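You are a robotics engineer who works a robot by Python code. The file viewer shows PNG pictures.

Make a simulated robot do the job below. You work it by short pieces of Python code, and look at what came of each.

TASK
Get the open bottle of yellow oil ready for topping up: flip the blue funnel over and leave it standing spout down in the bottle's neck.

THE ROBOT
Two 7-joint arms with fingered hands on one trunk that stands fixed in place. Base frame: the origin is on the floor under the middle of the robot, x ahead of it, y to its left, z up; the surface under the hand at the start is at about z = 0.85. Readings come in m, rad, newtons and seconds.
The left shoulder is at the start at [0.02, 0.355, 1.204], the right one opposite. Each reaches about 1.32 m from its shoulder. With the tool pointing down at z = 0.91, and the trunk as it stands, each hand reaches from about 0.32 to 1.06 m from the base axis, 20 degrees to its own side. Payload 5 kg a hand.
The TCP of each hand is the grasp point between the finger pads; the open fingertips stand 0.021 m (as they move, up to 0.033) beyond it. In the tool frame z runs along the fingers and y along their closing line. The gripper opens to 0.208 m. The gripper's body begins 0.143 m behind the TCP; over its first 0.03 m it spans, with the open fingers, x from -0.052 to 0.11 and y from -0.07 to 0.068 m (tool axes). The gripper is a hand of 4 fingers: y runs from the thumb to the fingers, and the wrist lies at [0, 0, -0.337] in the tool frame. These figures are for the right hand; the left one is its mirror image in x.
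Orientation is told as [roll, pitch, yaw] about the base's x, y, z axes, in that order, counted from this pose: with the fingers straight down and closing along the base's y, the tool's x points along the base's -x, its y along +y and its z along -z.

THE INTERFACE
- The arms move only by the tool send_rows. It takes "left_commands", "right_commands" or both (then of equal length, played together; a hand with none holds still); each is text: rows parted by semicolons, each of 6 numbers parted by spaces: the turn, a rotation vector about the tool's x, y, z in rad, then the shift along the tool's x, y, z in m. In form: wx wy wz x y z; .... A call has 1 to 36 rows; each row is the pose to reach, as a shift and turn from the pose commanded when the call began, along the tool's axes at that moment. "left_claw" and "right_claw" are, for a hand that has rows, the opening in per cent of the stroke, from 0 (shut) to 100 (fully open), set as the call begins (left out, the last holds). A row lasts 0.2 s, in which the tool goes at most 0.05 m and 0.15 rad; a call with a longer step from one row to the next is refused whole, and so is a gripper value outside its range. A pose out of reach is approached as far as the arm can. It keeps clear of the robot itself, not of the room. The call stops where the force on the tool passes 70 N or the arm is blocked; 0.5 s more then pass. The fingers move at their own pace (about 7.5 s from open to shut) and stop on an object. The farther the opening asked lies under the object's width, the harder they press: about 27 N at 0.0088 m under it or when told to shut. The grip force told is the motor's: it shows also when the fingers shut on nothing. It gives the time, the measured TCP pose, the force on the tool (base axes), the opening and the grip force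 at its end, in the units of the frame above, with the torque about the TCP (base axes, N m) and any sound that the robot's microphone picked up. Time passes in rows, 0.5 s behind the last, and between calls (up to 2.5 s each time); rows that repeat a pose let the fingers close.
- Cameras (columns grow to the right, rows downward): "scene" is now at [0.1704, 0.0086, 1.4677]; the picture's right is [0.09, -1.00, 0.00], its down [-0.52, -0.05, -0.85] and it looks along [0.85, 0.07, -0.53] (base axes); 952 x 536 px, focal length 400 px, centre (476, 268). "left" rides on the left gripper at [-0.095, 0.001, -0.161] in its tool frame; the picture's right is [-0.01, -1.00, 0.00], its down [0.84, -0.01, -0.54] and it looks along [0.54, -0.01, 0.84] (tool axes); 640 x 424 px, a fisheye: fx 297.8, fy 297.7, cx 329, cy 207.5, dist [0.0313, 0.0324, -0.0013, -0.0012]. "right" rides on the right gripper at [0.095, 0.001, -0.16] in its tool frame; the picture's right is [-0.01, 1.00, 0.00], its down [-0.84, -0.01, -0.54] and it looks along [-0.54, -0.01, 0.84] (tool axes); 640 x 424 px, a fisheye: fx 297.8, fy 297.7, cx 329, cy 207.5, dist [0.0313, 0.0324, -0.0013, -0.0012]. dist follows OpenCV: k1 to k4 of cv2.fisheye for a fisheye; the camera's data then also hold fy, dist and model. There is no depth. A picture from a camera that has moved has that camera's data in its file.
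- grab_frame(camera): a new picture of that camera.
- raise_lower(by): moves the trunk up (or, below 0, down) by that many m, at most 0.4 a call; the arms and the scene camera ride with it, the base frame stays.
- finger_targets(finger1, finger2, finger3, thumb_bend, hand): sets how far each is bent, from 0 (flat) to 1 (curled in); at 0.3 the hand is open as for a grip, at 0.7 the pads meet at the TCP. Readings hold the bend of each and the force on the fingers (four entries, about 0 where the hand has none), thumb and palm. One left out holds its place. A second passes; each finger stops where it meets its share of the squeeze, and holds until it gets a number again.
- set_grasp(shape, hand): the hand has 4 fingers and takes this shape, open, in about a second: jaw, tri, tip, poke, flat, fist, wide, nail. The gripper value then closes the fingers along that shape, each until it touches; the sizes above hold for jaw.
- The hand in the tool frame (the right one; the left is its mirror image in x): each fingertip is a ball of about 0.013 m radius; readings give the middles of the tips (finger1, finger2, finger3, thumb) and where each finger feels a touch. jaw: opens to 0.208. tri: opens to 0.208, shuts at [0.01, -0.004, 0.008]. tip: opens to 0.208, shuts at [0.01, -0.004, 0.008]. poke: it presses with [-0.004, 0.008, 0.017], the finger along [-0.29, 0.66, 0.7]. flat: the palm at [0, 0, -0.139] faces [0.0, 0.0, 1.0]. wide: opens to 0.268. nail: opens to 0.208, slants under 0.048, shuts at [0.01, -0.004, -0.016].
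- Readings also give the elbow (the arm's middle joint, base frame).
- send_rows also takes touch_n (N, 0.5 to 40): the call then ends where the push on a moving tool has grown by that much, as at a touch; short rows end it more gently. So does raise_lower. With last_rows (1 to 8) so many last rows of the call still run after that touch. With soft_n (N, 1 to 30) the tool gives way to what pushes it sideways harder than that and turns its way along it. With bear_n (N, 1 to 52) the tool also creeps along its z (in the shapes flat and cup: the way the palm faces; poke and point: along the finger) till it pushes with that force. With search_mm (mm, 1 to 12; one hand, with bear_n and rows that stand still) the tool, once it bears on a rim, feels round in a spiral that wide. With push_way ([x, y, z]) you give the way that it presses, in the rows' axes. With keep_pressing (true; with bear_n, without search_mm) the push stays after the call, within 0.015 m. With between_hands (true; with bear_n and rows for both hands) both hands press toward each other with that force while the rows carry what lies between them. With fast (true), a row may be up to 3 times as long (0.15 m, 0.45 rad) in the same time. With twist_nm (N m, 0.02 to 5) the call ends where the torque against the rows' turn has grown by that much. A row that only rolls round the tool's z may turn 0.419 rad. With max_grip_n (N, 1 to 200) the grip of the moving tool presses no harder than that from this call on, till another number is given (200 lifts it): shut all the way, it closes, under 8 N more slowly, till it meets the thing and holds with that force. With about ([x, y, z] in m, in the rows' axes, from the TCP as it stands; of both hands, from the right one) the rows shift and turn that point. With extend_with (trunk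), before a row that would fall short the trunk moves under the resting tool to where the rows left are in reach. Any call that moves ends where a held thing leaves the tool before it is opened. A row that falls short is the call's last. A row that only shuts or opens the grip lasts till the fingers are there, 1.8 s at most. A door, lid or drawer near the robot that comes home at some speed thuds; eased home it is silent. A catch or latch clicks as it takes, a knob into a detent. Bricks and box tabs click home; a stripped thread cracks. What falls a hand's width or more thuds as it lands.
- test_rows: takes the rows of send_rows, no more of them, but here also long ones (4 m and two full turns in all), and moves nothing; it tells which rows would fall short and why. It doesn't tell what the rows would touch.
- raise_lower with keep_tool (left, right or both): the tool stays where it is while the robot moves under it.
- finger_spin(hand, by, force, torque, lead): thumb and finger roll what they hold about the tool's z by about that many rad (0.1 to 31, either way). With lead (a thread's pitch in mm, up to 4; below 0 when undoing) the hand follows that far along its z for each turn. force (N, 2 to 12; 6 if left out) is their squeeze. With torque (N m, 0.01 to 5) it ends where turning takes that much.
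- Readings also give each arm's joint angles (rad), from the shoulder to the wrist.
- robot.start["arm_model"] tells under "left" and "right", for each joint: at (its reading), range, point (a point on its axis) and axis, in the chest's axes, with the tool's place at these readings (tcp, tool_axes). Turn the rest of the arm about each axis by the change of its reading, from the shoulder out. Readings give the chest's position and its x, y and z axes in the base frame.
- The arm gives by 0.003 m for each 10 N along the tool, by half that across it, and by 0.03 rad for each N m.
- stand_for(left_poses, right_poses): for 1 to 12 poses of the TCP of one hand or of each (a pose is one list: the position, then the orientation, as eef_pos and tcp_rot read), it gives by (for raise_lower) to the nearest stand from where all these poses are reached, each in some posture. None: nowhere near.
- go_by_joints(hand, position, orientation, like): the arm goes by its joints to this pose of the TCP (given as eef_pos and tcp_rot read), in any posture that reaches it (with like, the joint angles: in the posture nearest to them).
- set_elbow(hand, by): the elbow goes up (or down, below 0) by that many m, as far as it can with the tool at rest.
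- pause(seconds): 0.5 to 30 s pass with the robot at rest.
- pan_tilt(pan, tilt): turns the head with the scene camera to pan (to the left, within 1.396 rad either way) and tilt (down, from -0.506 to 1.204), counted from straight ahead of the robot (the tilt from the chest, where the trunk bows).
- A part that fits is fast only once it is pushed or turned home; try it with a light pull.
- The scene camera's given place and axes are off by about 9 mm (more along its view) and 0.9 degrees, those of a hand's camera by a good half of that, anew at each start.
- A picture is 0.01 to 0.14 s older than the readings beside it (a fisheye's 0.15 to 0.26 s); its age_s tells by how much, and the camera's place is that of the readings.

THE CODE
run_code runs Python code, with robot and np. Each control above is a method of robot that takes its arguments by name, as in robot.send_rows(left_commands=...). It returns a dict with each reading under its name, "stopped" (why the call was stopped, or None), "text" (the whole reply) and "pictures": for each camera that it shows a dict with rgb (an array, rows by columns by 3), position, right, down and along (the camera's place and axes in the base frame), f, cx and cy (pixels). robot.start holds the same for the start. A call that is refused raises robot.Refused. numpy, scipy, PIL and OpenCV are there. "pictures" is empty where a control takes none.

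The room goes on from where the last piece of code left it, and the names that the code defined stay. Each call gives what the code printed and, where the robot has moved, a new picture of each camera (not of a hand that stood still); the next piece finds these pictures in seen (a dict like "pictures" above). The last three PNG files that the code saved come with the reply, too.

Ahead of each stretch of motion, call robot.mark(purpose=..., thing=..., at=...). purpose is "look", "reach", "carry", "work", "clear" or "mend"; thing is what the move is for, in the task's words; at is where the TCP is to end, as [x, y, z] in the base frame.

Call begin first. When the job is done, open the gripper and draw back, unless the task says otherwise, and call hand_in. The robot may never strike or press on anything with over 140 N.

Request:
begin()

```text
The code runs in /workdir/runs/start0.
clock: 0.0
left_eef_pos: [0.3826, 0.268, 1.3307]
left_tcp_rot: [0.001, 0.001, 0.155]
left_wrist_force: [0.4, -0.1, -0.1]
left_ft_torque: [0.04, -0.03, 0.01]
left_width: 0.2079
left_grasp_force: 0.0
left_shape: jaw
left_bend: [0.3, 0.3, 0.3, 0.3]
left_finger forces: [0.1, 0.1, 0.0, 0.0, 0.0, 0.0]
left_fingertips: [[-0.0288, 0.1166, 0.0079], [0.0301, 0.1171, 0.0068], [0.0285, -0.1176, 0.0079], [-0.0291, -0.1171, 0.008]]
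left_joint angles: [-0.155, 2.473, 0.934, 1.997, -0.511, 1.614, -0.435]
left_elbow: [0.1062, 0.6485, 1.6105]
right_eef_pos: [0.7017, -0.2017, 1.3221]
right_tcp_rot: [0.001, 0.0, 0.153]
right_wrist_force: [0.1, -0.6, 0.1]
right_ft_torque: [0.0, 0.03, -0.01]
right_width: 0.208
right_grasp_force: 0.0
right_shape: jaw
right_bend: [0.3, 0.3, 0.3, 0.3]
right_finger forces: [0.0, 0.1, 0.1, 0.0, 0.0, 0.0]
right_fingertips: [[0.0289, 0.1162, 0.0095], [-0.0285, 0.1166, 0.0087], [-0.0286, -0.1159, 0.0092], [0.0289, -0.1172, 0.0079]]
right_joint angles: [2.416, 0.367, -2.019, 1.269, -0.812, 1.733, 2.199]
right_elbow: [0.3547, -0.5071, 1.5591]
trunk travel left (down, up): [-0.582, 0.039]
chest position: [0.0007, 0.0007, 1.2033]
chest axes: [[1.0, 0.0, -0.0006], [0.0, 1.0, 0.0], [0.0006, 0.0, 1.0]]
head pan, tilt: [0.086, 0.553]
at 0 s; pictures: scene, right, left
```

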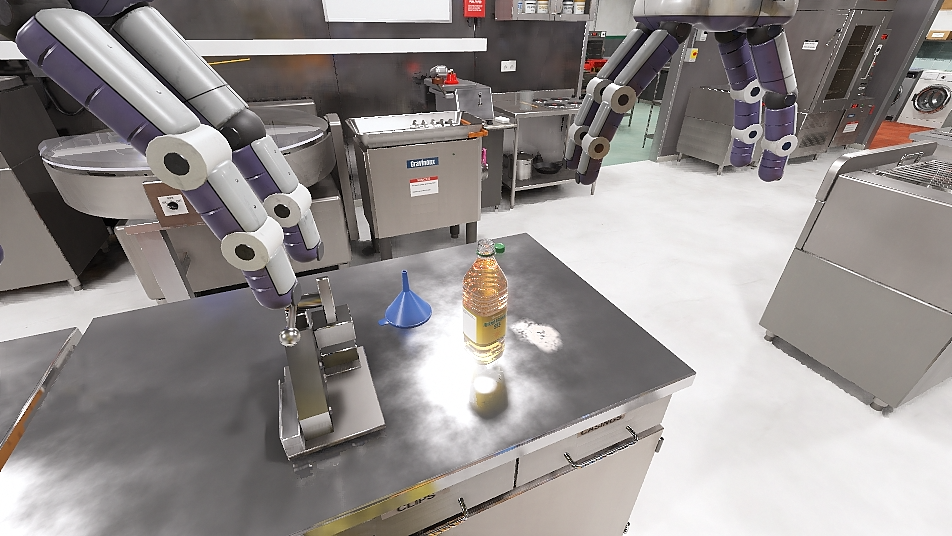

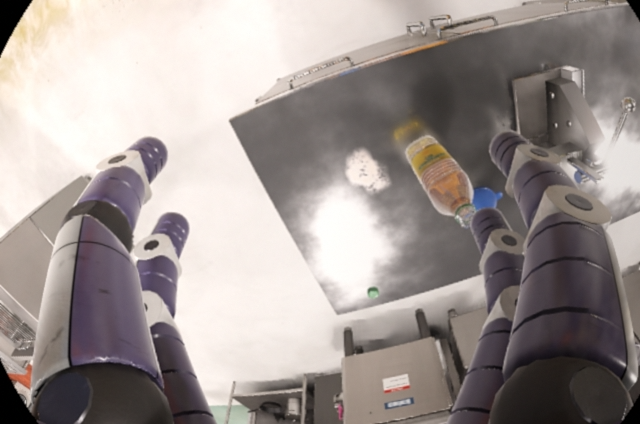

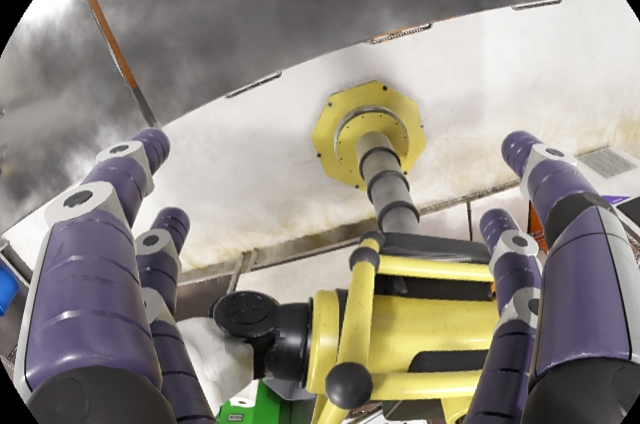

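```python
import cv2, json
from PIL import Image
S=robot.start
print(S.keys())
for k,p in S['pictures'].items():
    print(k,{a:(b if a!='rgb' else b.shape) for a,b in p.items()})
print(json.dumps(S['arm_model'],default=lambda o:np.array(o).tolist()))
def crop(p,box,s,name):
    im=Image.fromarray(p['rgb']).crop(box); im=im.resize((im.width*s,im.height*s),Image.LANCZOS); im.save(name)
crop(S['pictures']['scene'],(360,220,560,380),6,'a.png')
crop(S['pictures']['right'],(380,110,540,250),6,'b.png')
```

```text
dict_keys(['stopped', 'text', 'clock', 'left_eef_pos', 'left_tcp_rot', 'left_wrist_force', 'left_ft_torque', 'left_width', 'left_grasp_force', 'left_shape', 'left_bend', 'left_finger forces', 'left_fingertips', 'left_joint angles', 'left_elbow', 'right_eef_pos', 'right_tcp_rot', 'right_wrist_force', 'right_ft_torque', 'right_width', 'right_grasp_force', 'right_shape', 'right_bend', 'right_finger forces', 'right_fingertips', 'right_joint angles', 'right_elbow', 'trunk travel left (down, up)', 'chest position', 'chest axes', 'head pan, tilt', 'pictures', 'arm_model'])
scene {'position': array([0.1704, 0.0086, 1.4677]), 'right': array([ 0.086 , -0.9963,  0.    ]), 'down': array([-0.5237, -0.0452, -0.8507]), 'along': array([ 0.8476,  0.0731, -0.5256]), 'f': 399.9, 'cx': 476.0, 'cy': 268.0, 'age_s': 0.098, 'rgb': (536, 952, 3)}
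right {'position': array([ 0.608 , -0.2168,  1.4836]), 'right': array([-0.1393,  0.9902, -0.0013]), 'down': array([0.834, 0.118, 0.539]), 'along': array([ 0.5339,  0.074 , -0.8423]), 'f': 297.8, 'cx': 329.0, 'cy': 207.5, 'fy': 297.7, 'dist': array([ 0.0313,  0.0324, -0.0013, -0.0012]), 'model': 'fisheye', 'age_s': 0.224, 'rgb': (424, 640, 3)}
left {'position': array([0.4749, 0.2839, 1.4885]), 'right': array([ 0.1678, -0.9858,  0.0019]), 'down': array([-0.8309, -0.1404,  0.5385]), 'along': array([-0.5306, -0.092 , -0.8427]), 'f': 297.8, 'cx': 329.0, 'cy': 207.5, 'fy': 297.7, 'dist': array([ 0.0313,  0.0324, -0.0013, -0.0012]), 'model': 'fisheye', 'age_s': 0.242, 'rgb': (424, 640, 3)}
{"left": {"at": [-0.15586, 2.47243, 0.93462, 1.99683, -0.51191, 1.61513, -0.43406], "range": [[-1.15192, 2.96706], [-0.40143, 2.56563], [-2.56563, 2.56563], [0.03491, 2.51327], [-2.86234, 2.86234], [-2.00713, 2.00713], [-3.00197, 3.00197]], "point": [[0.02, 0.2686, 0.0], [0.02, 0.3553, 0.0], [0.0386, 0.4502, 0.1185], [0.1068, 0.648, 0.4097], [0.2046, 0.5343, 0.4489], [0.3821, 0.2685, 0.4632], [0.3821, 0.2685, 0.4082]], "axis": [[0.0, -1.0, 0.0], [0.9879, 0.0, -0.1552], [-0.1218, -0.6203, -0.7748], [0.7374, 0.466, -0.489], [-0.5547, 0.8308, -0.0447], [0.8316, 0.5553, 0.0004], [-0.0006, 0.0001, 1.0]], "slides": [false, false, false, false, false, false, false], "tcp": [0.3823, 0.2685, 0.126], "tool_axes": [[-0.9881, -0.154, -0.0006], [-0.154, 0.9881, -0.0002], [0.0006, -0.0001, -1.0]]}, "right": {"at": [2.41466, 0.36722, -2.02004, 1.26868, -0.81123, 1.73364, 2.19911], "range": [[-1.15192, 2.96706], [-0.40143, 2.56563], [-2.56563, 2.56563], [0.03491, 2.51327], [-2.86234, 2.86234], [-2.00713, 2.00713], [-3.00197, 3.00197]], "point": [[0.02, -0.2686, 0.0], [0.02, -0.3553, 0.0], [0.1149, -0.4102, 0.1066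], [0.3562, -0.507, 0.3537], [0.4775, -0.4243, 0.4034], [0.7013, -0.2017, 0.4555], [0.7013, -0.2017, 0.4005]], "axis": [[0.0, -1.0, 0.0], [0.7473, 0.0, -0.6645], [0.6202, -0.359, 0.6974], [-0.5695, 0.4053, 0.7151], [0.6995, 0.6958, 0.1627], [-0.7052, 0.709, -0.0005], [0.0008, 0.0001, -1.0]], "slides": [false, false, false, false, false, false, false], "tcp": [0.7015, -0.2017, 0.1183], "tool_axes": [[-0.9881, -0.1537, -0.0008], [-0.1537, 0.9881, 0.0], [0.0008, 0.0001, -1.0]]}}
at 0 s; pictures: a.png, b.png
```

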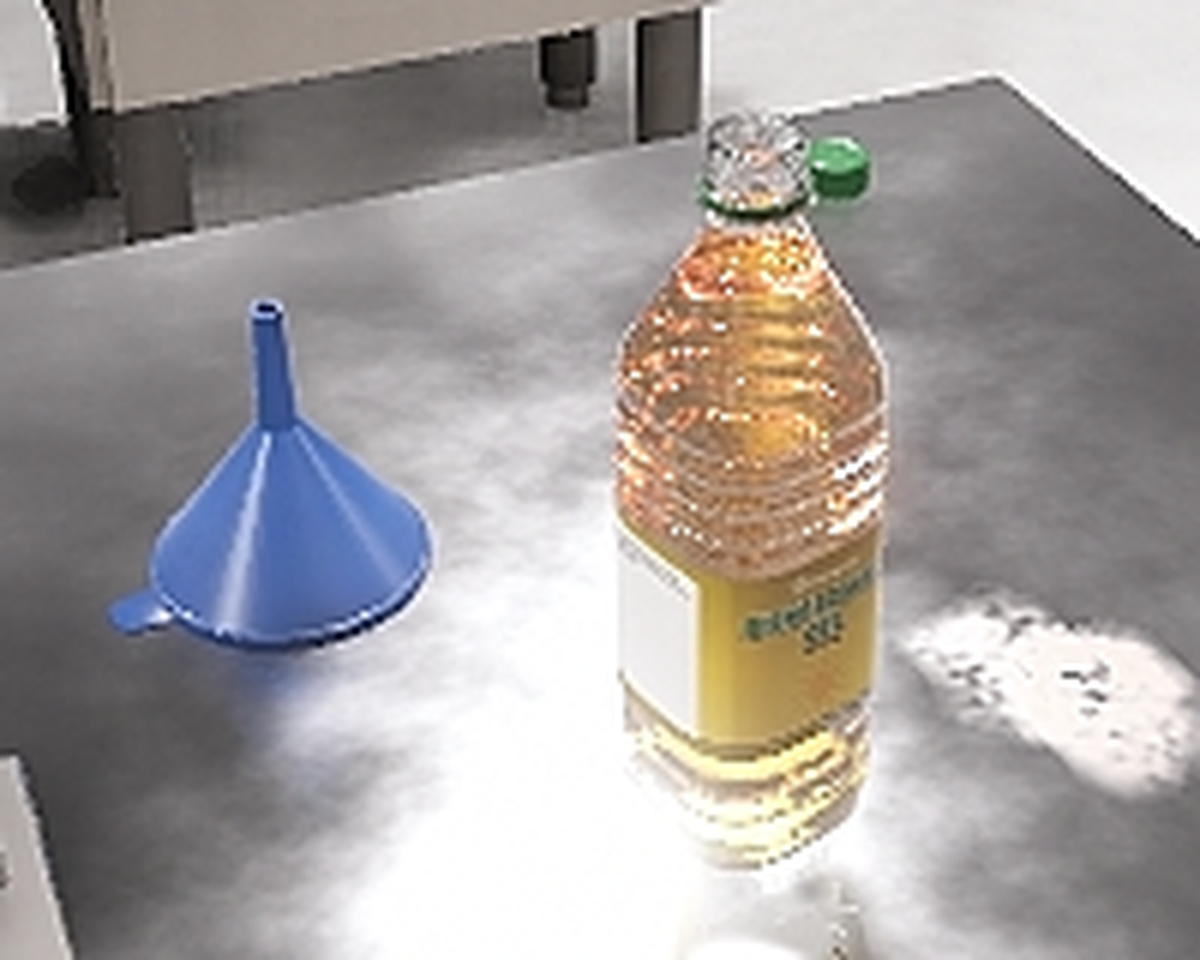

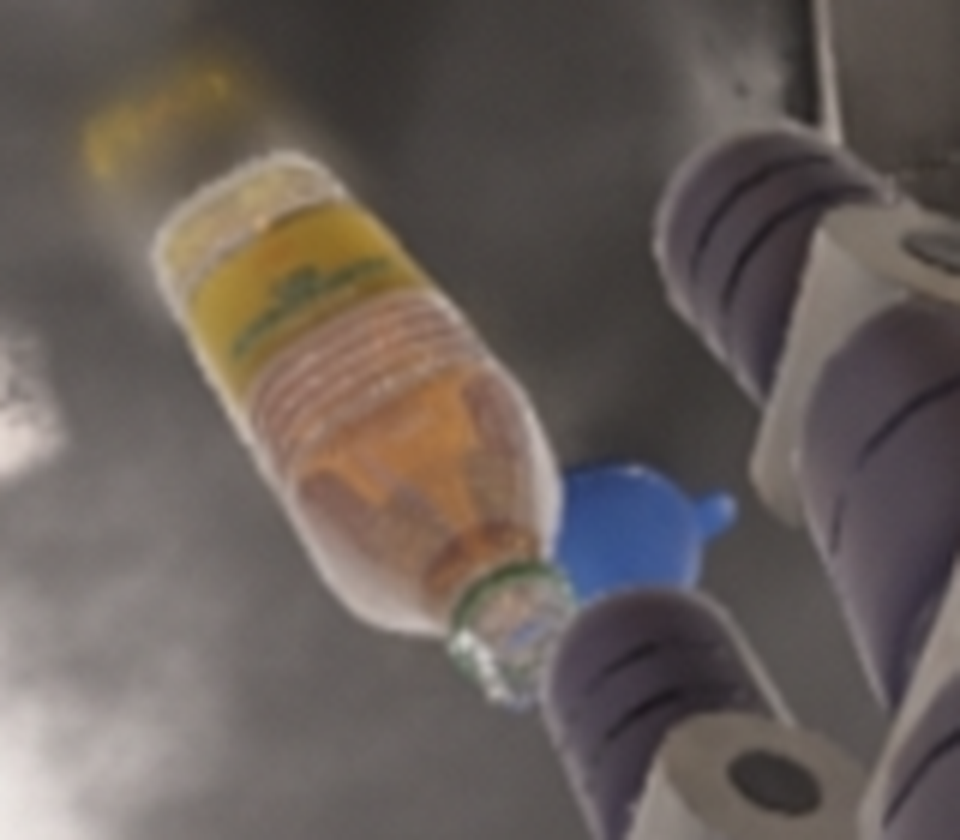

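```python
from scipy.spatial.transform import Rotation as Rot
from scipy.optimize import least_squares
np.set_printoptions(precision=4,suppress=True,linewidth=150)
def camR(p): return np.array([p['right'],p['down'],p['along']]).T
def ray(p,u,v):
    if p.get('model')=='fisheye':
        K=np.array([[p['f'],0,p['cx']],[0,p['fy'],p['cy']],[0,0,1.]])
        x,y=(u-p['cx'])/p['f'],(v-p['cy'])/p['fy']; td=np.hypot(x,y); k=p['dist']; t=td
        for i in range(30):
            f=t*(1+k[0]*t**2+k[1]*t**4+k[2]*t**6+k[3]*t**8)-td
            t-=f/(1+3*k[0]*t**2+5*k[1]*t**4+7*k[2]*t**6+9*k[3]*t**8)
        d=np.array([np.sin(t)*x/max(td,1e-9),np.sin(t)*y/max(td,1e-9),np.cos(t)])
    else:
        d=np.array([(u-p['cx'])/p['f'],(v-p['cy'])/p['f'],1.])
    d=camR(p)@d
    return np.array(p['position']),d/np.linalg.norm(d)
def proj(p,X):
    X=np.atleast_2d(X); c=(X-p['position'])@camR(p)
    if p.get('model')=='fisheye':
        r=np.hypot(c[:,0],c[:,1]); t=np.arctan2(r,c[:,2]); k=p['dist']
        td=t*(1+k[0]*t**2+k[1]*t**4+k[2]*t**6+k[3]*t**8)
        return np.c_[p['cx']+p['f']*td*c[:,0]/r,p['cy']+p['fy']*td*c[:,1]/r]
    return np.c_[p['cx']+p['f']*c[:,0]/c[:,2],p['cy']+p['f']*c[:,1]/c[:,2]]
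def onz(p,u,v,z):
    o,d=ray(p,u,v); return o+d*(z-o[2])/d[2]
def tri(*obs):
    A=np.zeros((3,3));b=np.zeros(3);rs=[ray(*o) for o in obs]
    for o,d in rs:
        M=np.eye(3)-np.outer(d,d);A+=M;b+=M@o
    X=np.linalg.solve(A,b)
    return X,[round(float(np.linalg.norm(np.cross(X-o,d))),4) for o,d in rs]
P0=S['pictures'];sc=P0['scene'];rc=P0['right']
print('cap',tri((sc,500,248),(rc,373.5,292.5)))
print('corner far',tri((sc,526,233),(rc,337,313)))
print('corner near',tri((sc,695,372),(rc,230,121)))
print('tab',tri((sc,381.5,322.5),(rc,499.5,195.5)))
print('neck',tri((sc,486,243.5),(rc,466,219)))
print('ball',tri((sc,290,337),(rc,628,104)))
for z in (0.84,0.85,0.86):
  print(z,'funnel',onz(sc,408.5,313,z),onz(sc,385,314,z),onz(sc,432,311,z),'bottle',onz(sc,484,350,z))
crop(sc,(250,260,450,480),5,'a.png')
crop(rc,(490,50,640,220),6,'b.png')
```

```text
cap (array([1.3273, 0.0303, 0.8333]), [0.0018, 0.0018])
corner far (array([ 1.4896, -0.0624,  0.8077]), [0.0023, 0.0023])
corner near (array([ 0.8241, -0.4158,  0.8223]), [0.006, 0.006])
tab (array([0.9138, 0.3053, 0.8356]), [0.0012, 0.0012])
neck (array([0.8394, 0.0457, 1.1065]), [0.0024, 0.0024])
ball (array([0.5738, 0.3055, 1.0884]), [0.0011, 0.0011])
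0.84 funnel [0.9525 0.2472 0.84  ] [0.9434 0.3052 0.84  ] [0.9657 0.1895 0.84  ] bottle [0.8357 0.048  0.84  ]
0.85 funnel [0.94   0.2434 0.85  ] [0.9311 0.3005 0.85  ] [0.953  0.1866 0.85  ] bottle [0.8251 0.0473 0.85  ]
0.86 funnel [0.9276 0.2396 0.86  ] [0.9188 0.2958 0.86  ] [0.9404 0.1838 0.86  ] bottle [0.8145 0.0467 0.86  ]
at 0 s; pictures: a.png, b.png
```

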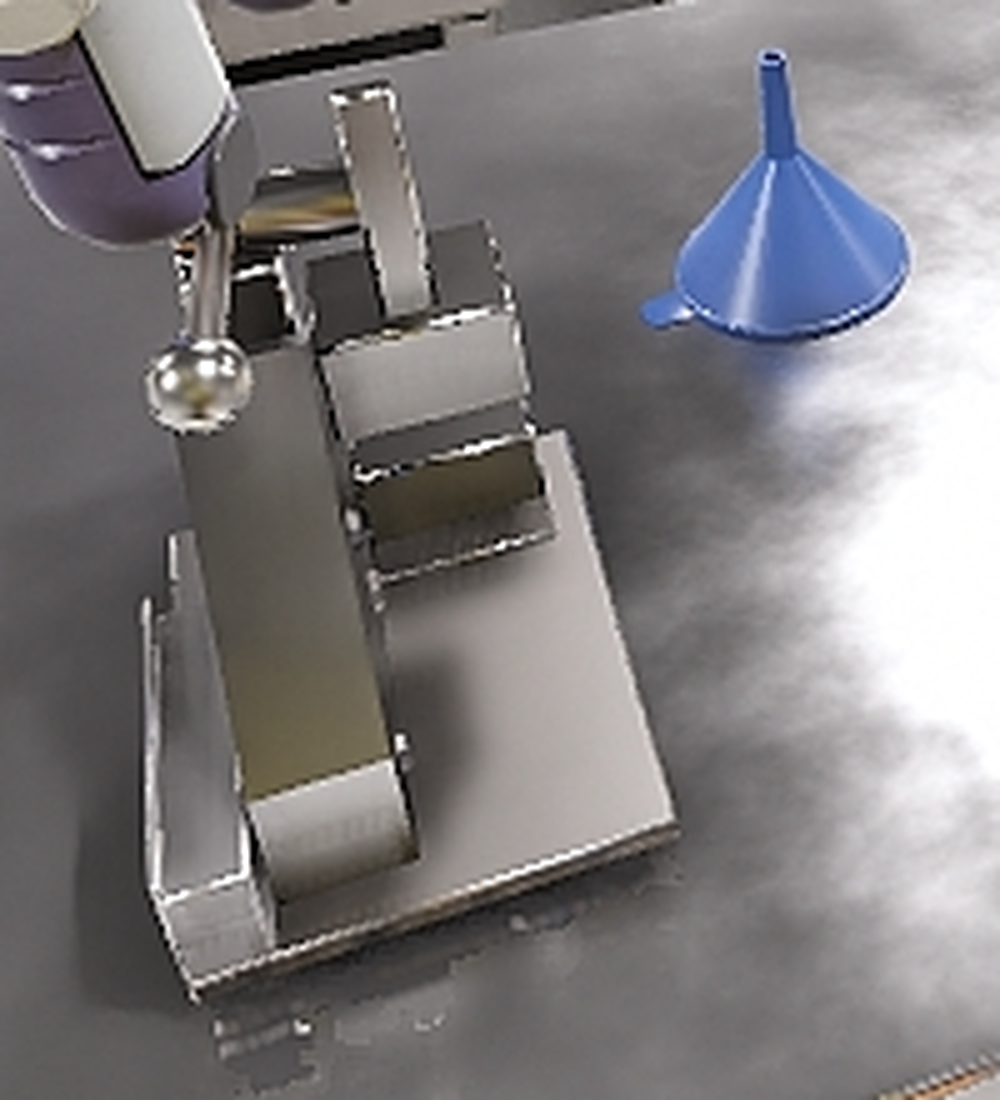

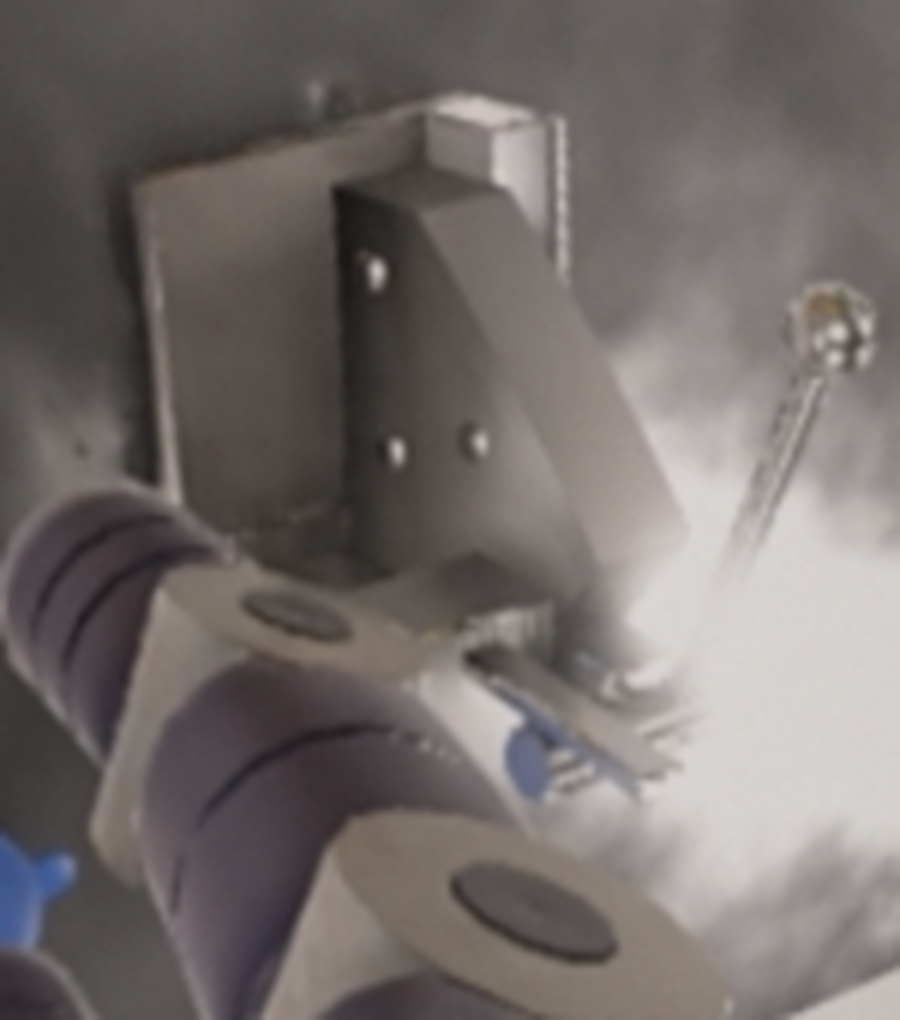

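```python
R0=np.diag([-1.,1,-1])
def rot2R(rpy): return Rot.from_euler('xyz',rpy).as_matrix()@R0
def R2rot(R): return Rot.from_matrix(R@R0.T).as_euler('xyz')
def pose(r,h): return np.array(r[h+'_eef_pos']),rot2R(r[h+'_tcp_rot'])
def sphere_outline(p,C,r,n=40):
    d=C-p['position'];L=np.linalg.norm(d);d=d/L
    a=np.cross(d,[0.3,0.2,1]);a/=np.linalg.norm(a);b=np.cross(d,a)
    t=np.linspace(0,2*np.pi,n);rr=r*np.sqrt(1-(r/L)**2)
    return proj(p,C-d*r*r/L+rr*(np.outer(np.cos(t),a)+np.outer(np.sin(t),b)))
def view(p,box,s,name,curves=(),pts=(),img=None):
    im=Image.fromarray(p['rgb'] if img is None else img).crop(box); im=np.array(im.resize((im.width*s,im.height*s),Image.BICUBIC))
    f=lambda q:((np.array(q)+0.5-box[:2])*s-0.5)
    for c in curves: cv2.polylines(im,[np.round(f(c)*16).astype(np.int32)],False,(255,0,0),1,cv2.LINE_AA,4)
    for q in pts: cv2.drawMarker(im,tuple(int(round(v)) for v in f(q)),(0,255,0),cv2.MARKER_CROSS,10,1)
    Image.fromarray(im).save(name)
def avg(cam,n=8):
    ps=[robot.grab_frame(camera=cam)['pictures'][cam] for i in range(n)]
    p=dict(ps[-1]);p['rgb']=np.mean([q['rgb'] for q in ps],0).round().astype(np.uint8);return p
tips0=np.array([[0.029,0.117,0.008],[-0.029,0.117,0.008],[-0.029,-0.117,0.008],[0.029,-0.117,0.008]])
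pr,Rr=pose(S,'right');pl,Rl=pose(S,'left')
TR=pr+tips0@Rr.T;TL=pl+tips0@Rl.T
view(sc,(550,0,820,200),4,'a.png',[sphere_outline(sc,c,0.013) for c in TR])
view(sc,(200,180,360,330),6,'b.png',[sphere_outline(sc,c,0.013) for c in TL])
view(rc,(0,0,640,424),2,'c.png',[sphere_outline(rc,c,0.013) for c in TR])
```

```text
at 0 s; pictures: a.png, b.png, c.png
```

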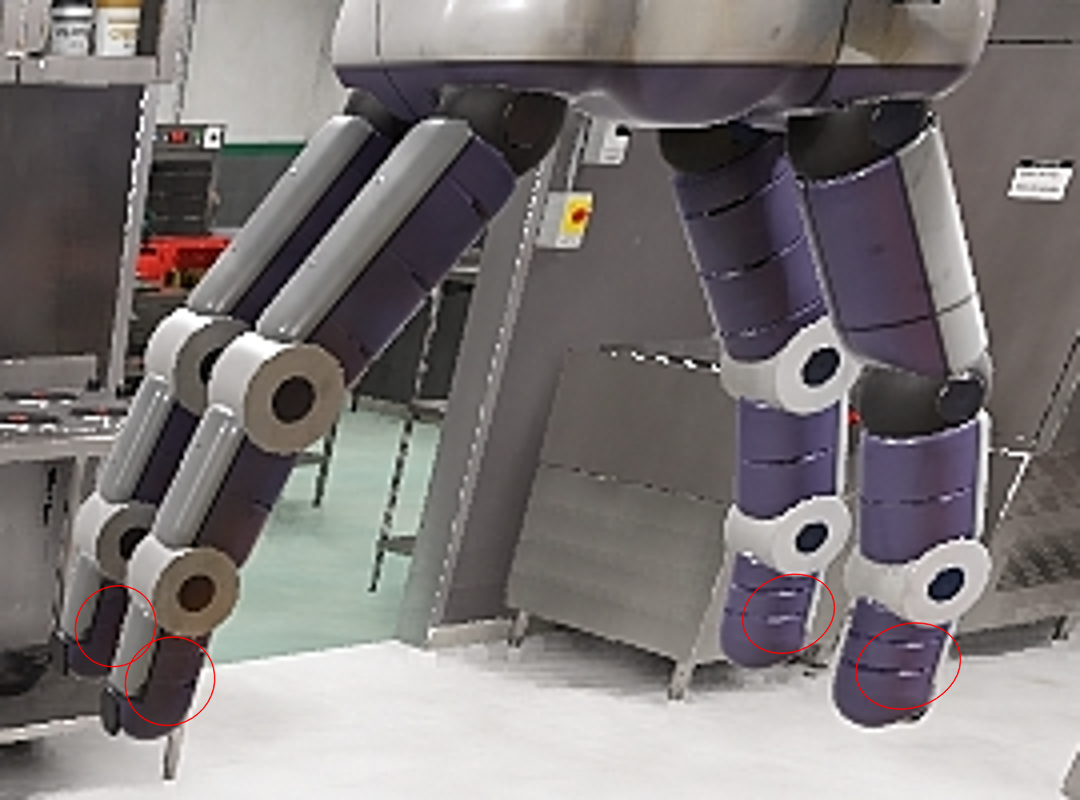

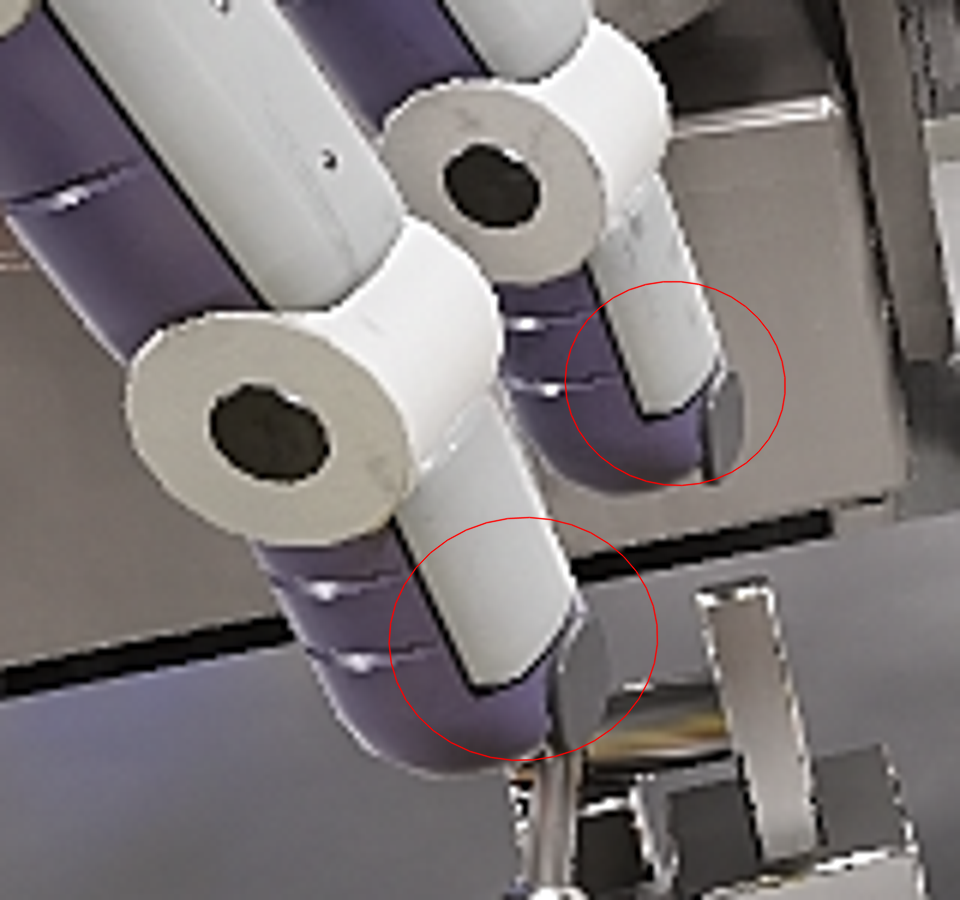

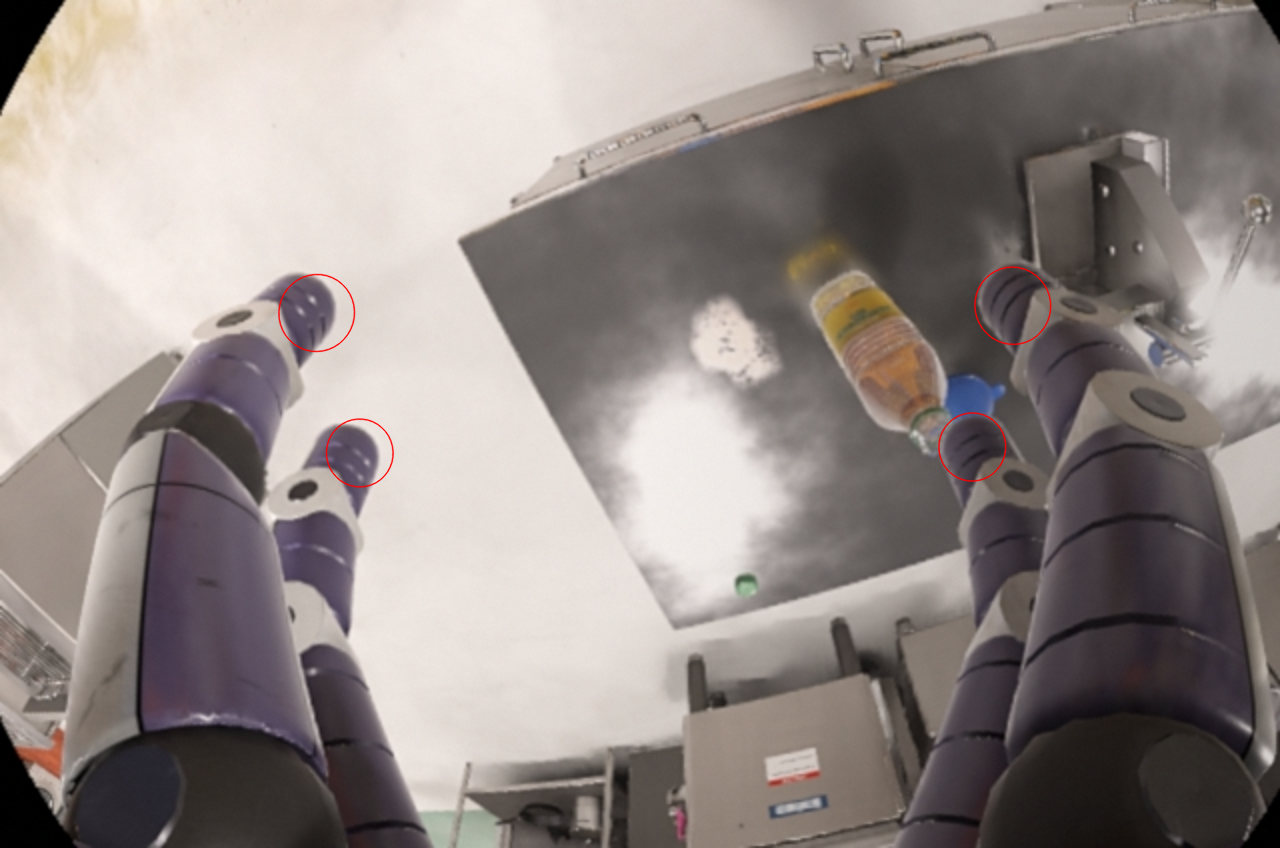

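```python
sc=avg('scene',4);rc=avg('right',4)
view(sc,(340,100,560,280),5,'a.png')
view(rc,(310,270,490,424),6,'b.png')
view(rc,(210,0,610,140),4,'c.png')
```

```text
at 0 s; pictures: a.png, b.png, c.png
```

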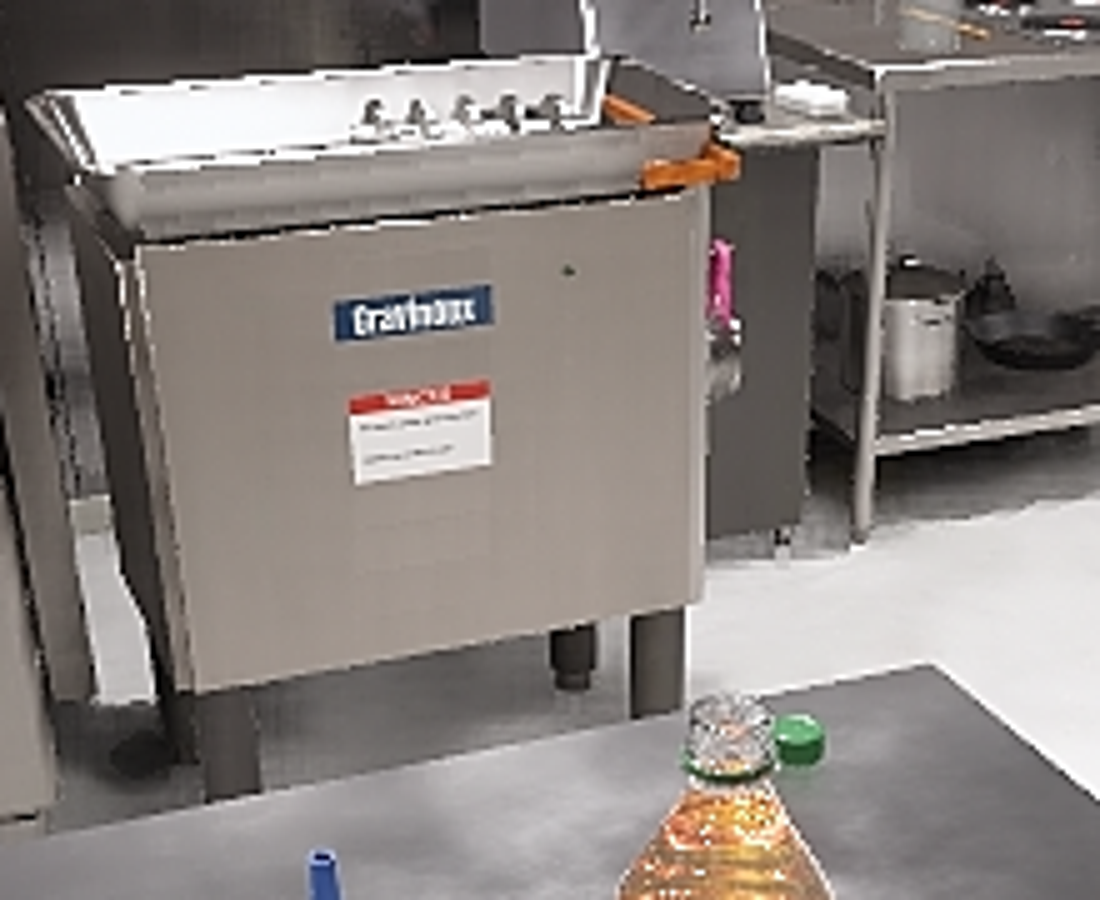

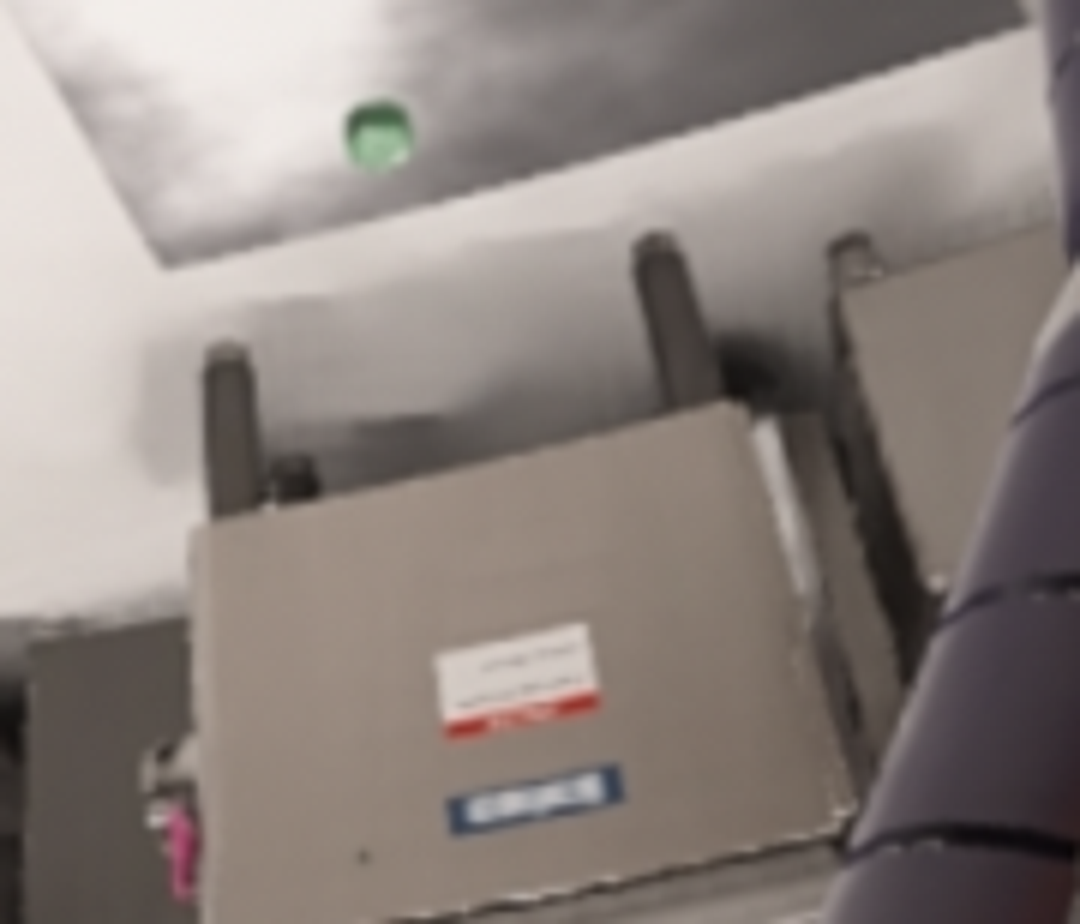

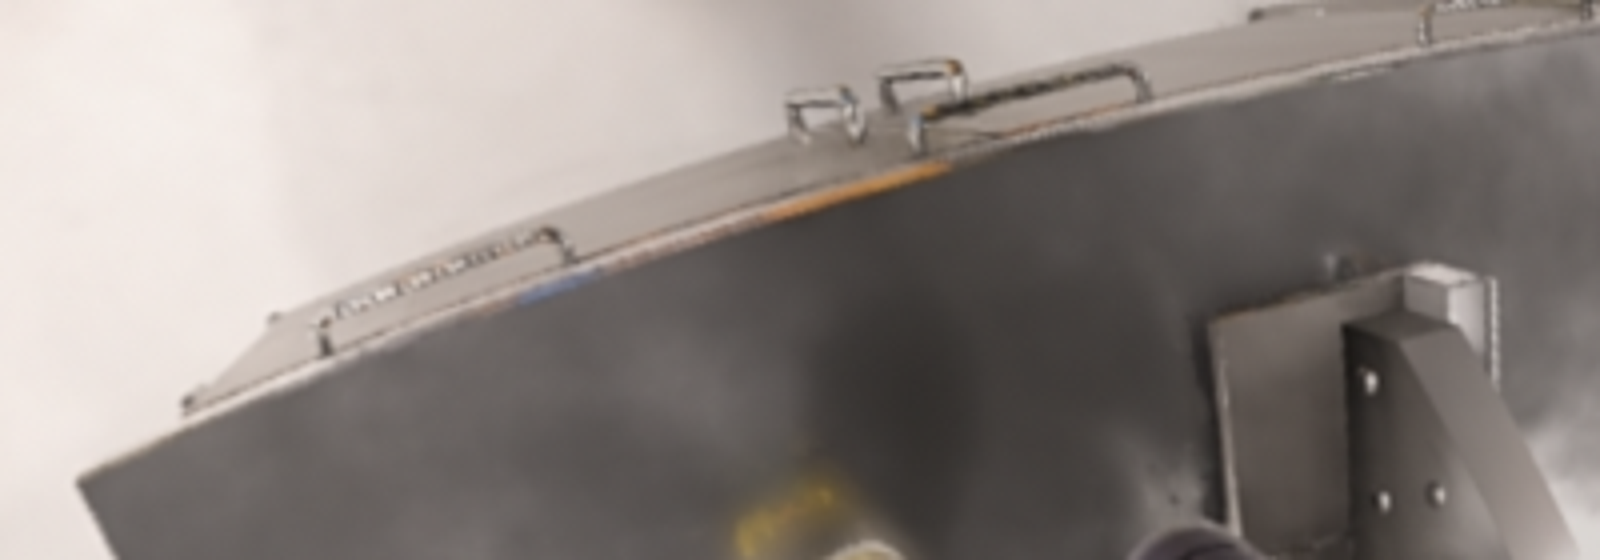

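```python
view(sc,(400,340,720,536),4,'a.png')
view(sc,(370,260,445,335),14,'b.png')
view(sc,(460,228,520,288),16,'c.png')
```

```text
at 0 s; pictures: a.png, b.png, c.png
```

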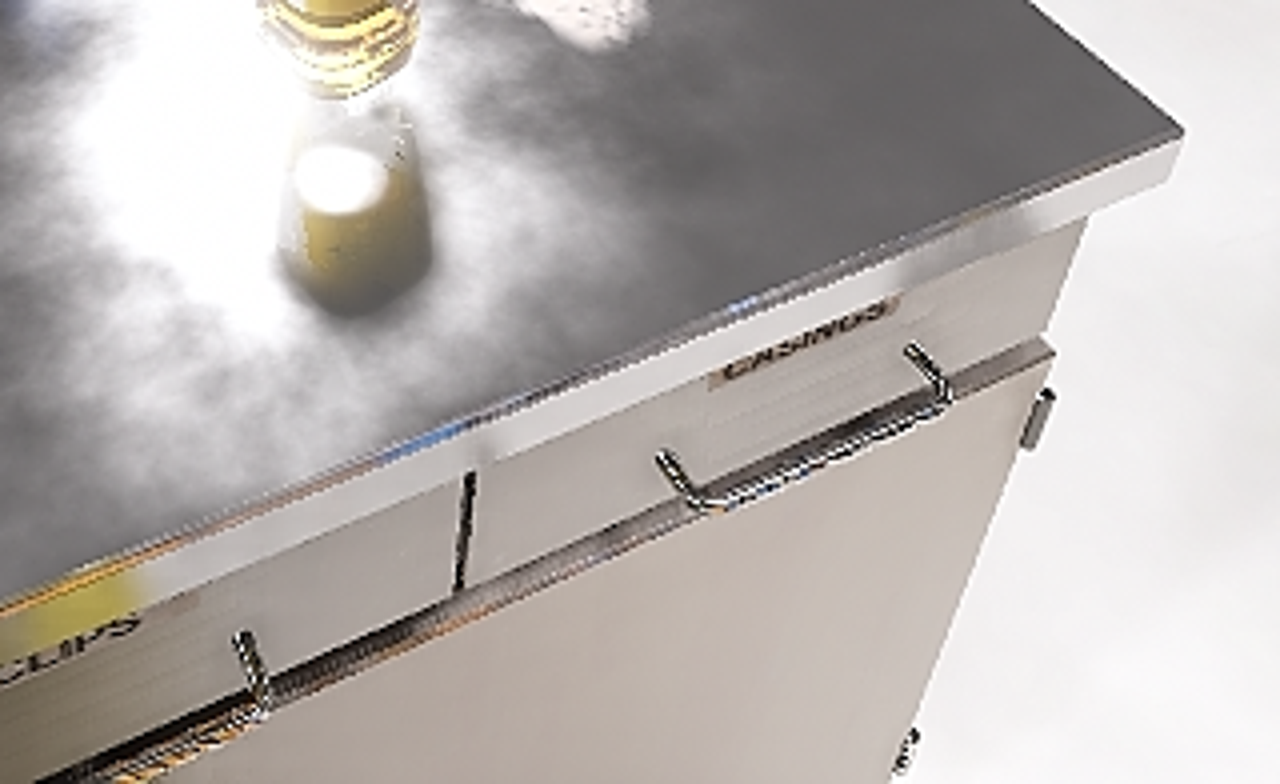

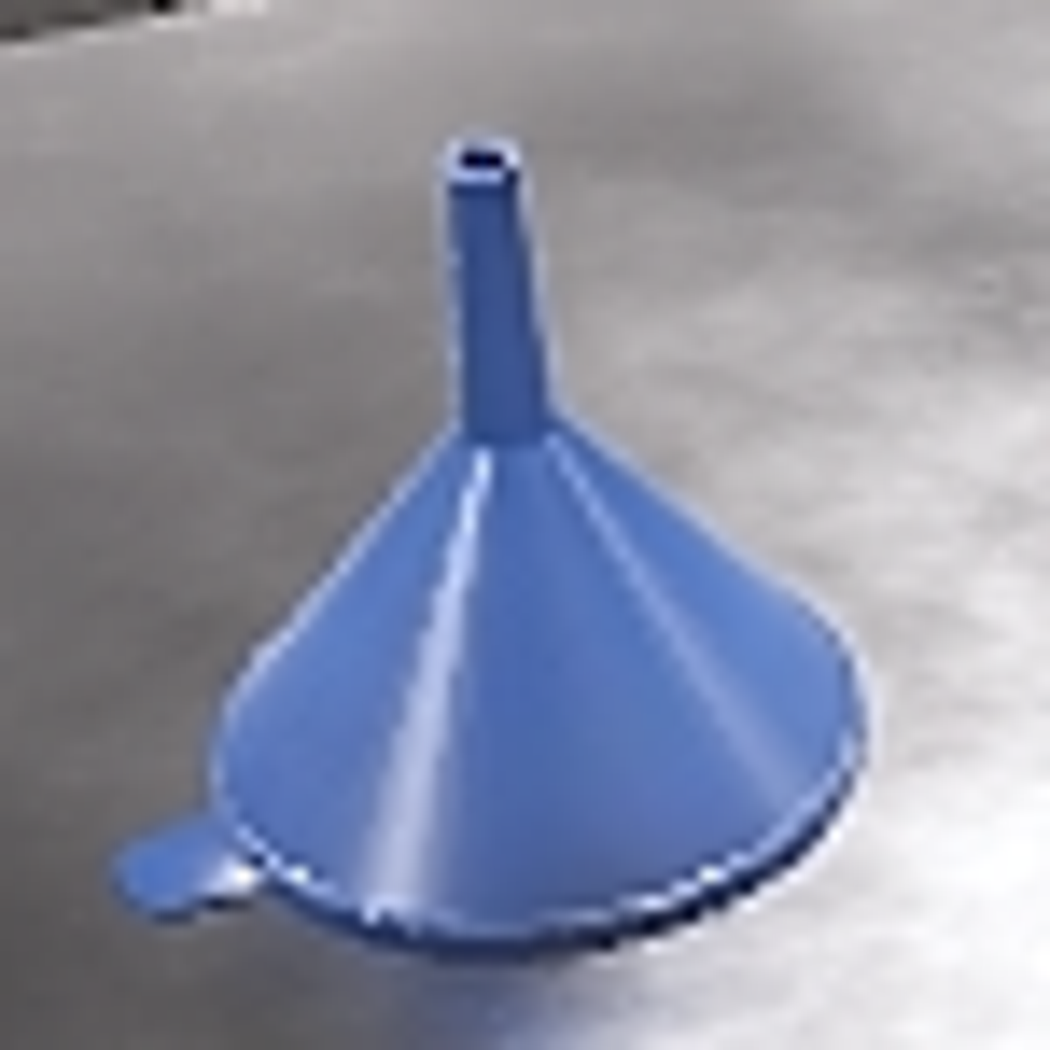

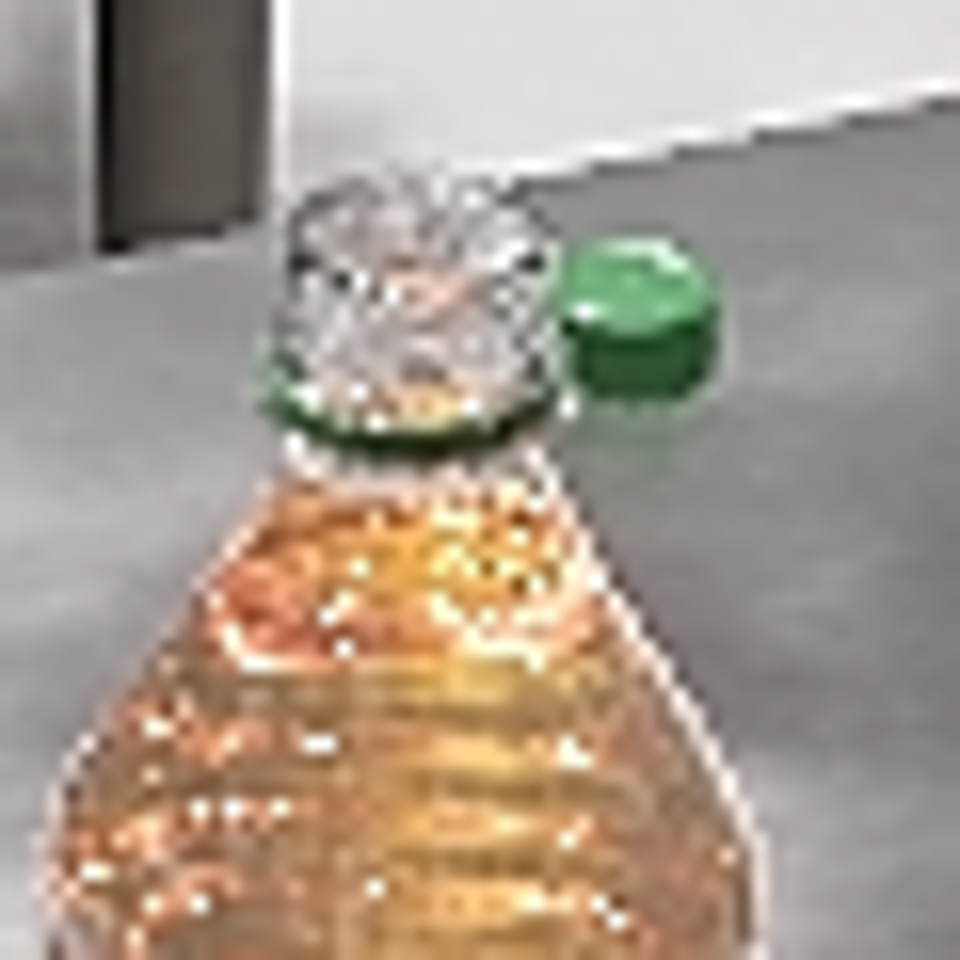

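```python
def view(p,box,s,name,curves=(),pts=(),img=None):
    im=Image.fromarray(p['rgb'] if img is None else img).crop(box); im=np.array(im.resize((im.width*s,im.height*s),Image.BICUBIC))
    f=lambda q:((np.array(q)-box[:2])*s-0.5)
    for c in curves: cv2.polylines(im,[np.round(f(c)*16).astype(np.int32)],False,(255,0,0),1,cv2.LINE_AA,4)
    for q in pts: cv2.drawMarker(im,tuple(int(round(v)) for v in f(q)),(0,255,0),cv2.MARKER_CROSS,10,1)
    Image.fromarray(im).save(name)
def U(b,s): return lambda x,y:(b[0]+x/s,b[1]+y/s)
def fix(p,e):
    q=dict(p);R=camR(p);u,_,vt=np.linalg.svd(R);R=u@vt
    q['position']=np.array(p['position'])+R@e[3:6];R2=R@Rot.from_rotvec(e[:3]).as_matrix()
    q['right'],q['down'],q['along']=R2.T;return q
sa=U((340,100),5);rb=U((310,270),6);rcx=U((210,0),4);sb=U((400,340),4);scl=U((250,260),5);rcl=U((490,50),6);sf=U((370,260),14);rf=U((380,110),6);sn=U((460,228),16)
V={'s0':('scene',sc),'r0':('right',rc)}
F={ # name: {view:uv}
 'lab1':{'s0':sa(357,485),'r0':rb(586,623)},'lab2':{'s0':sa(491,463),'r0':rb(434,656)},
 'lab3':{'s0':sa(349,398),'r0':rb(601,709)},'lab4':{'s0':sa(490,380),'r0':rb(444,741)},
 'lab5':{'s0':sa(333,301),'r0':rb(624,801)},'lab6':{'s0':sa(493,285),'r0':rb(450,837)},
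 'dot':{'s0':sa(569,271),'r0':rb(364,856)},'cab':{'s0':sa(703,600),'r0':rb(191,527)},
 'cap':{'s0':sn(638,318),'r0':rb(379,135)},
 'cfar':{'s0':sa(931,662),'r0':rb(166,270)},'cnear':{'s0':sb(1184,131),'r0':rcx(78,482)},
 'ball':{'s0':scl(199,385),'r0':rcl(832,328)},
 'tab':{'s0':sf(160,872),'r0':rf(718,511)},
 'pl1':{'s0':scl(677,822),'r0':rcl(134,190)},'pl2':{'s0':scl(393,757),'r0':rcl(418,210)},'pl3':{'s0':scl(248,802),'r0':rcl(508,190)},'pl4':{'s0':scl(417,857),'r0':rcl(335,186)},
 'h1':{'s0':sb(950,400),'r0':rcx(322,318)},'h2':{'s0':sb(703,506),'r0':rcx(556,232)},'h3':{'s0':sb(264,710),'r0':rcx(917,117)},
}
st=U((550,0),4);sl=U((200,180),6);rt=U((0,0),2)
KN=[('s0',TR[0],st(148,695)),('s0',TR[1],st(97,638)),('s0',TR[2],st(764,628)),('s0',TR[3],st(882,683)),
    ('s0',TL[3],sl(445,655)),('s0',TL[2],sl(618,392)),
    ('r0',TR[3],rt(298,311)),('r0',TR[2],rt(345,457)),('r0',TR[1],rt(975,447)),('r0',TR[0],rt(1018,299))]
ONT={'cfar':0,'cnear':0,'cap':0.008,'tab':0.002}
def BA(F,KN,verbose=True):
    names=list(F);X0=[tri(*[(V[v][1],*uv) for v,uv in F[n].items()])[0] for n in names]
    def cams(x):
        E={'scene':x[:6],'right':x[6:12]};return E,{v:fix(p,E[c]) for v,(c,p) in V.items()}
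    def res(x):
        E,C=cams(x);r=[x[:3]/0.011,x[3:6]/[0.005,0.005,0.008],x[6:9]/0.006,x[9:12]/0.004,[(x[12]-0.85)/0.02]]
        X=x[13:].reshape(-1,3)
        for n,Xi in zip(names,X):
            for v,uv in F[n].items(): r.append((proj(C[v],Xi)[0]-uv)/0.5)
            if n in ONT: r.append([(Xi[2]-x[12]-ONT[n])/0.0015])
        for v,Xi,uv in KN: r.append((proj(C[v],Xi)[0]-uv)/1.2)
        return np.concatenate(r)
    s=least_squares(res,np.r_[np.zeros(12),0.84,np.ravel(X0)],loss='soft_l1')
    E,C=cams(s.x);X=dict(zip(names,s.x[13:].reshape(-1,3)))
    sd=np.sqrt(np.diag(np.linalg.inv(s.jac.T@s.jac)))
    if verbose:
        print(E,'table',s.x[12],sd[:13])
        for n in names: print(n,X[n],[np.round(proj(C[v],X[n])[0]-uv,1) for v,uv in F[n].items()])
        print([np.round(proj(C[v],Xi)[0]-uv,1) for v,Xi,uv in KN])
    return E,C,X,s.x[12]
E,C,X,zt=BA(F,KN)
view(sc,(550,0,820,200),4,'a.png',[sphere_outline(C['s0'],c,0.013) for c in TR])
view(sc,(200,180,360,330),6,'b.png',[sphere_outline(C['s0'],c,0.013) for c in TL])
view(rc,(0,0,640,424),2,'c.png',[sphere_outline(C['r0'],c,0.013) for c in TR])
```

```text
{'scene': array([ 0.0046,  0.0048, -0.0064,  0.0051, -0.0014,  0.002 ]), 'right': array([ 0.001 , -0.0021,  0.0038,  0.0028, -0.0002,  0.0075])} table 0.8464034070161423 [0.0034 0.0046 0.0024 0.0024 0.0013 0.002  0.0039 0.0041 0.0025 0.0012 0.0009 0.0007 0.004 ]
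lab1 [2.5171 0.6063 0.5317] [array([-0.1, -0.2]), array([-0.1, -0.3])]
lab2 [2.6436 0.4562 0.517 ] [array([0.1, 0.1]), array([0.1, 0.1])]
lab3 [2.5246 0.6093 0.642 ] [array([-0.1, -0.2]), array([-0.1, -0.2])]
lab4 [2.6304 0.451  0.6349] [array([-0. , -0.1]), array([-0. , -0.1])]
lab5 [2.5259 0.6189 0.7599] [array([0.1, 0.2]), array([0.1, 0.2])]
lab6 [2.6134 0.4392 0.7621] [array([-0.1, -0.1]), array([-0.1, -0.2])]
dot [2.659  0.3501 0.7689] [array([-0., -0.]), array([-0., -0.])]
cab [2.7614 0.182  0.2792] [array([0.1, 0.1]), array([0.1, 0.2])]
cap [1.3016 0.0195 0.8549] [array([-0.3,  0.2]), array([-0.3,  0.1])]
cfar [ 1.442  -0.0699  0.8461] [array([ 0.3, -0.1]), array([0.3, 0. ])]
cnear [ 0.8125 -0.4104  0.8461] [array([ 0.1, -0.1]), array([ 0.1, -0.1])]
ball [0.5798 0.2991 1.0891] [array([-0.2, -0.3]), array([-0.4, -0.3])]
tab [0.9083 0.2911 0.8485] [array([0.1, 0.2]), array([0.1, 0.2])]
pl1 [0.6186 0.198  0.8597] [array([0.1, 0.1]), array([0.1, 0.1])]
pl2 [0.5905 0.279  0.9201] [array([0., 0.]), array([0., 0.])]
pl3 [0.5711 0.3198 0.9177] [array([0., 0.]), array([0., 0.])]
pl4 [0.5914 0.281  0.8673] [array([-0.1, -0.1]), array([-0.1, -0.1])]
h1 [ 0.7286 -0.2947  0.7245] [array([-0.2, -0. ]), array([-0.2, -0.1])]
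h2 [ 0.6579 -0.1588  0.7231] [array([0.2, 0.1]), array([0.2, 0.1])]
h3 [0.5436 0.047  0.7229] [array([0.1, 0.1]), array([0.1, 0.1])]
[array([-0.4, -0.3]), array([-0.9, -0. ]), array([0.3, 0.6]), array([0.2, 0.2]), array([ 1. , -0.3]), array([-0.5,  0.5]), array([-0.1,  0.3]), array([-0.3, -0.8]), array([0.5, 0. ]), array([-0.1,  0.6])]
at 0 s; pictures: a.png, b.png, c.png
```

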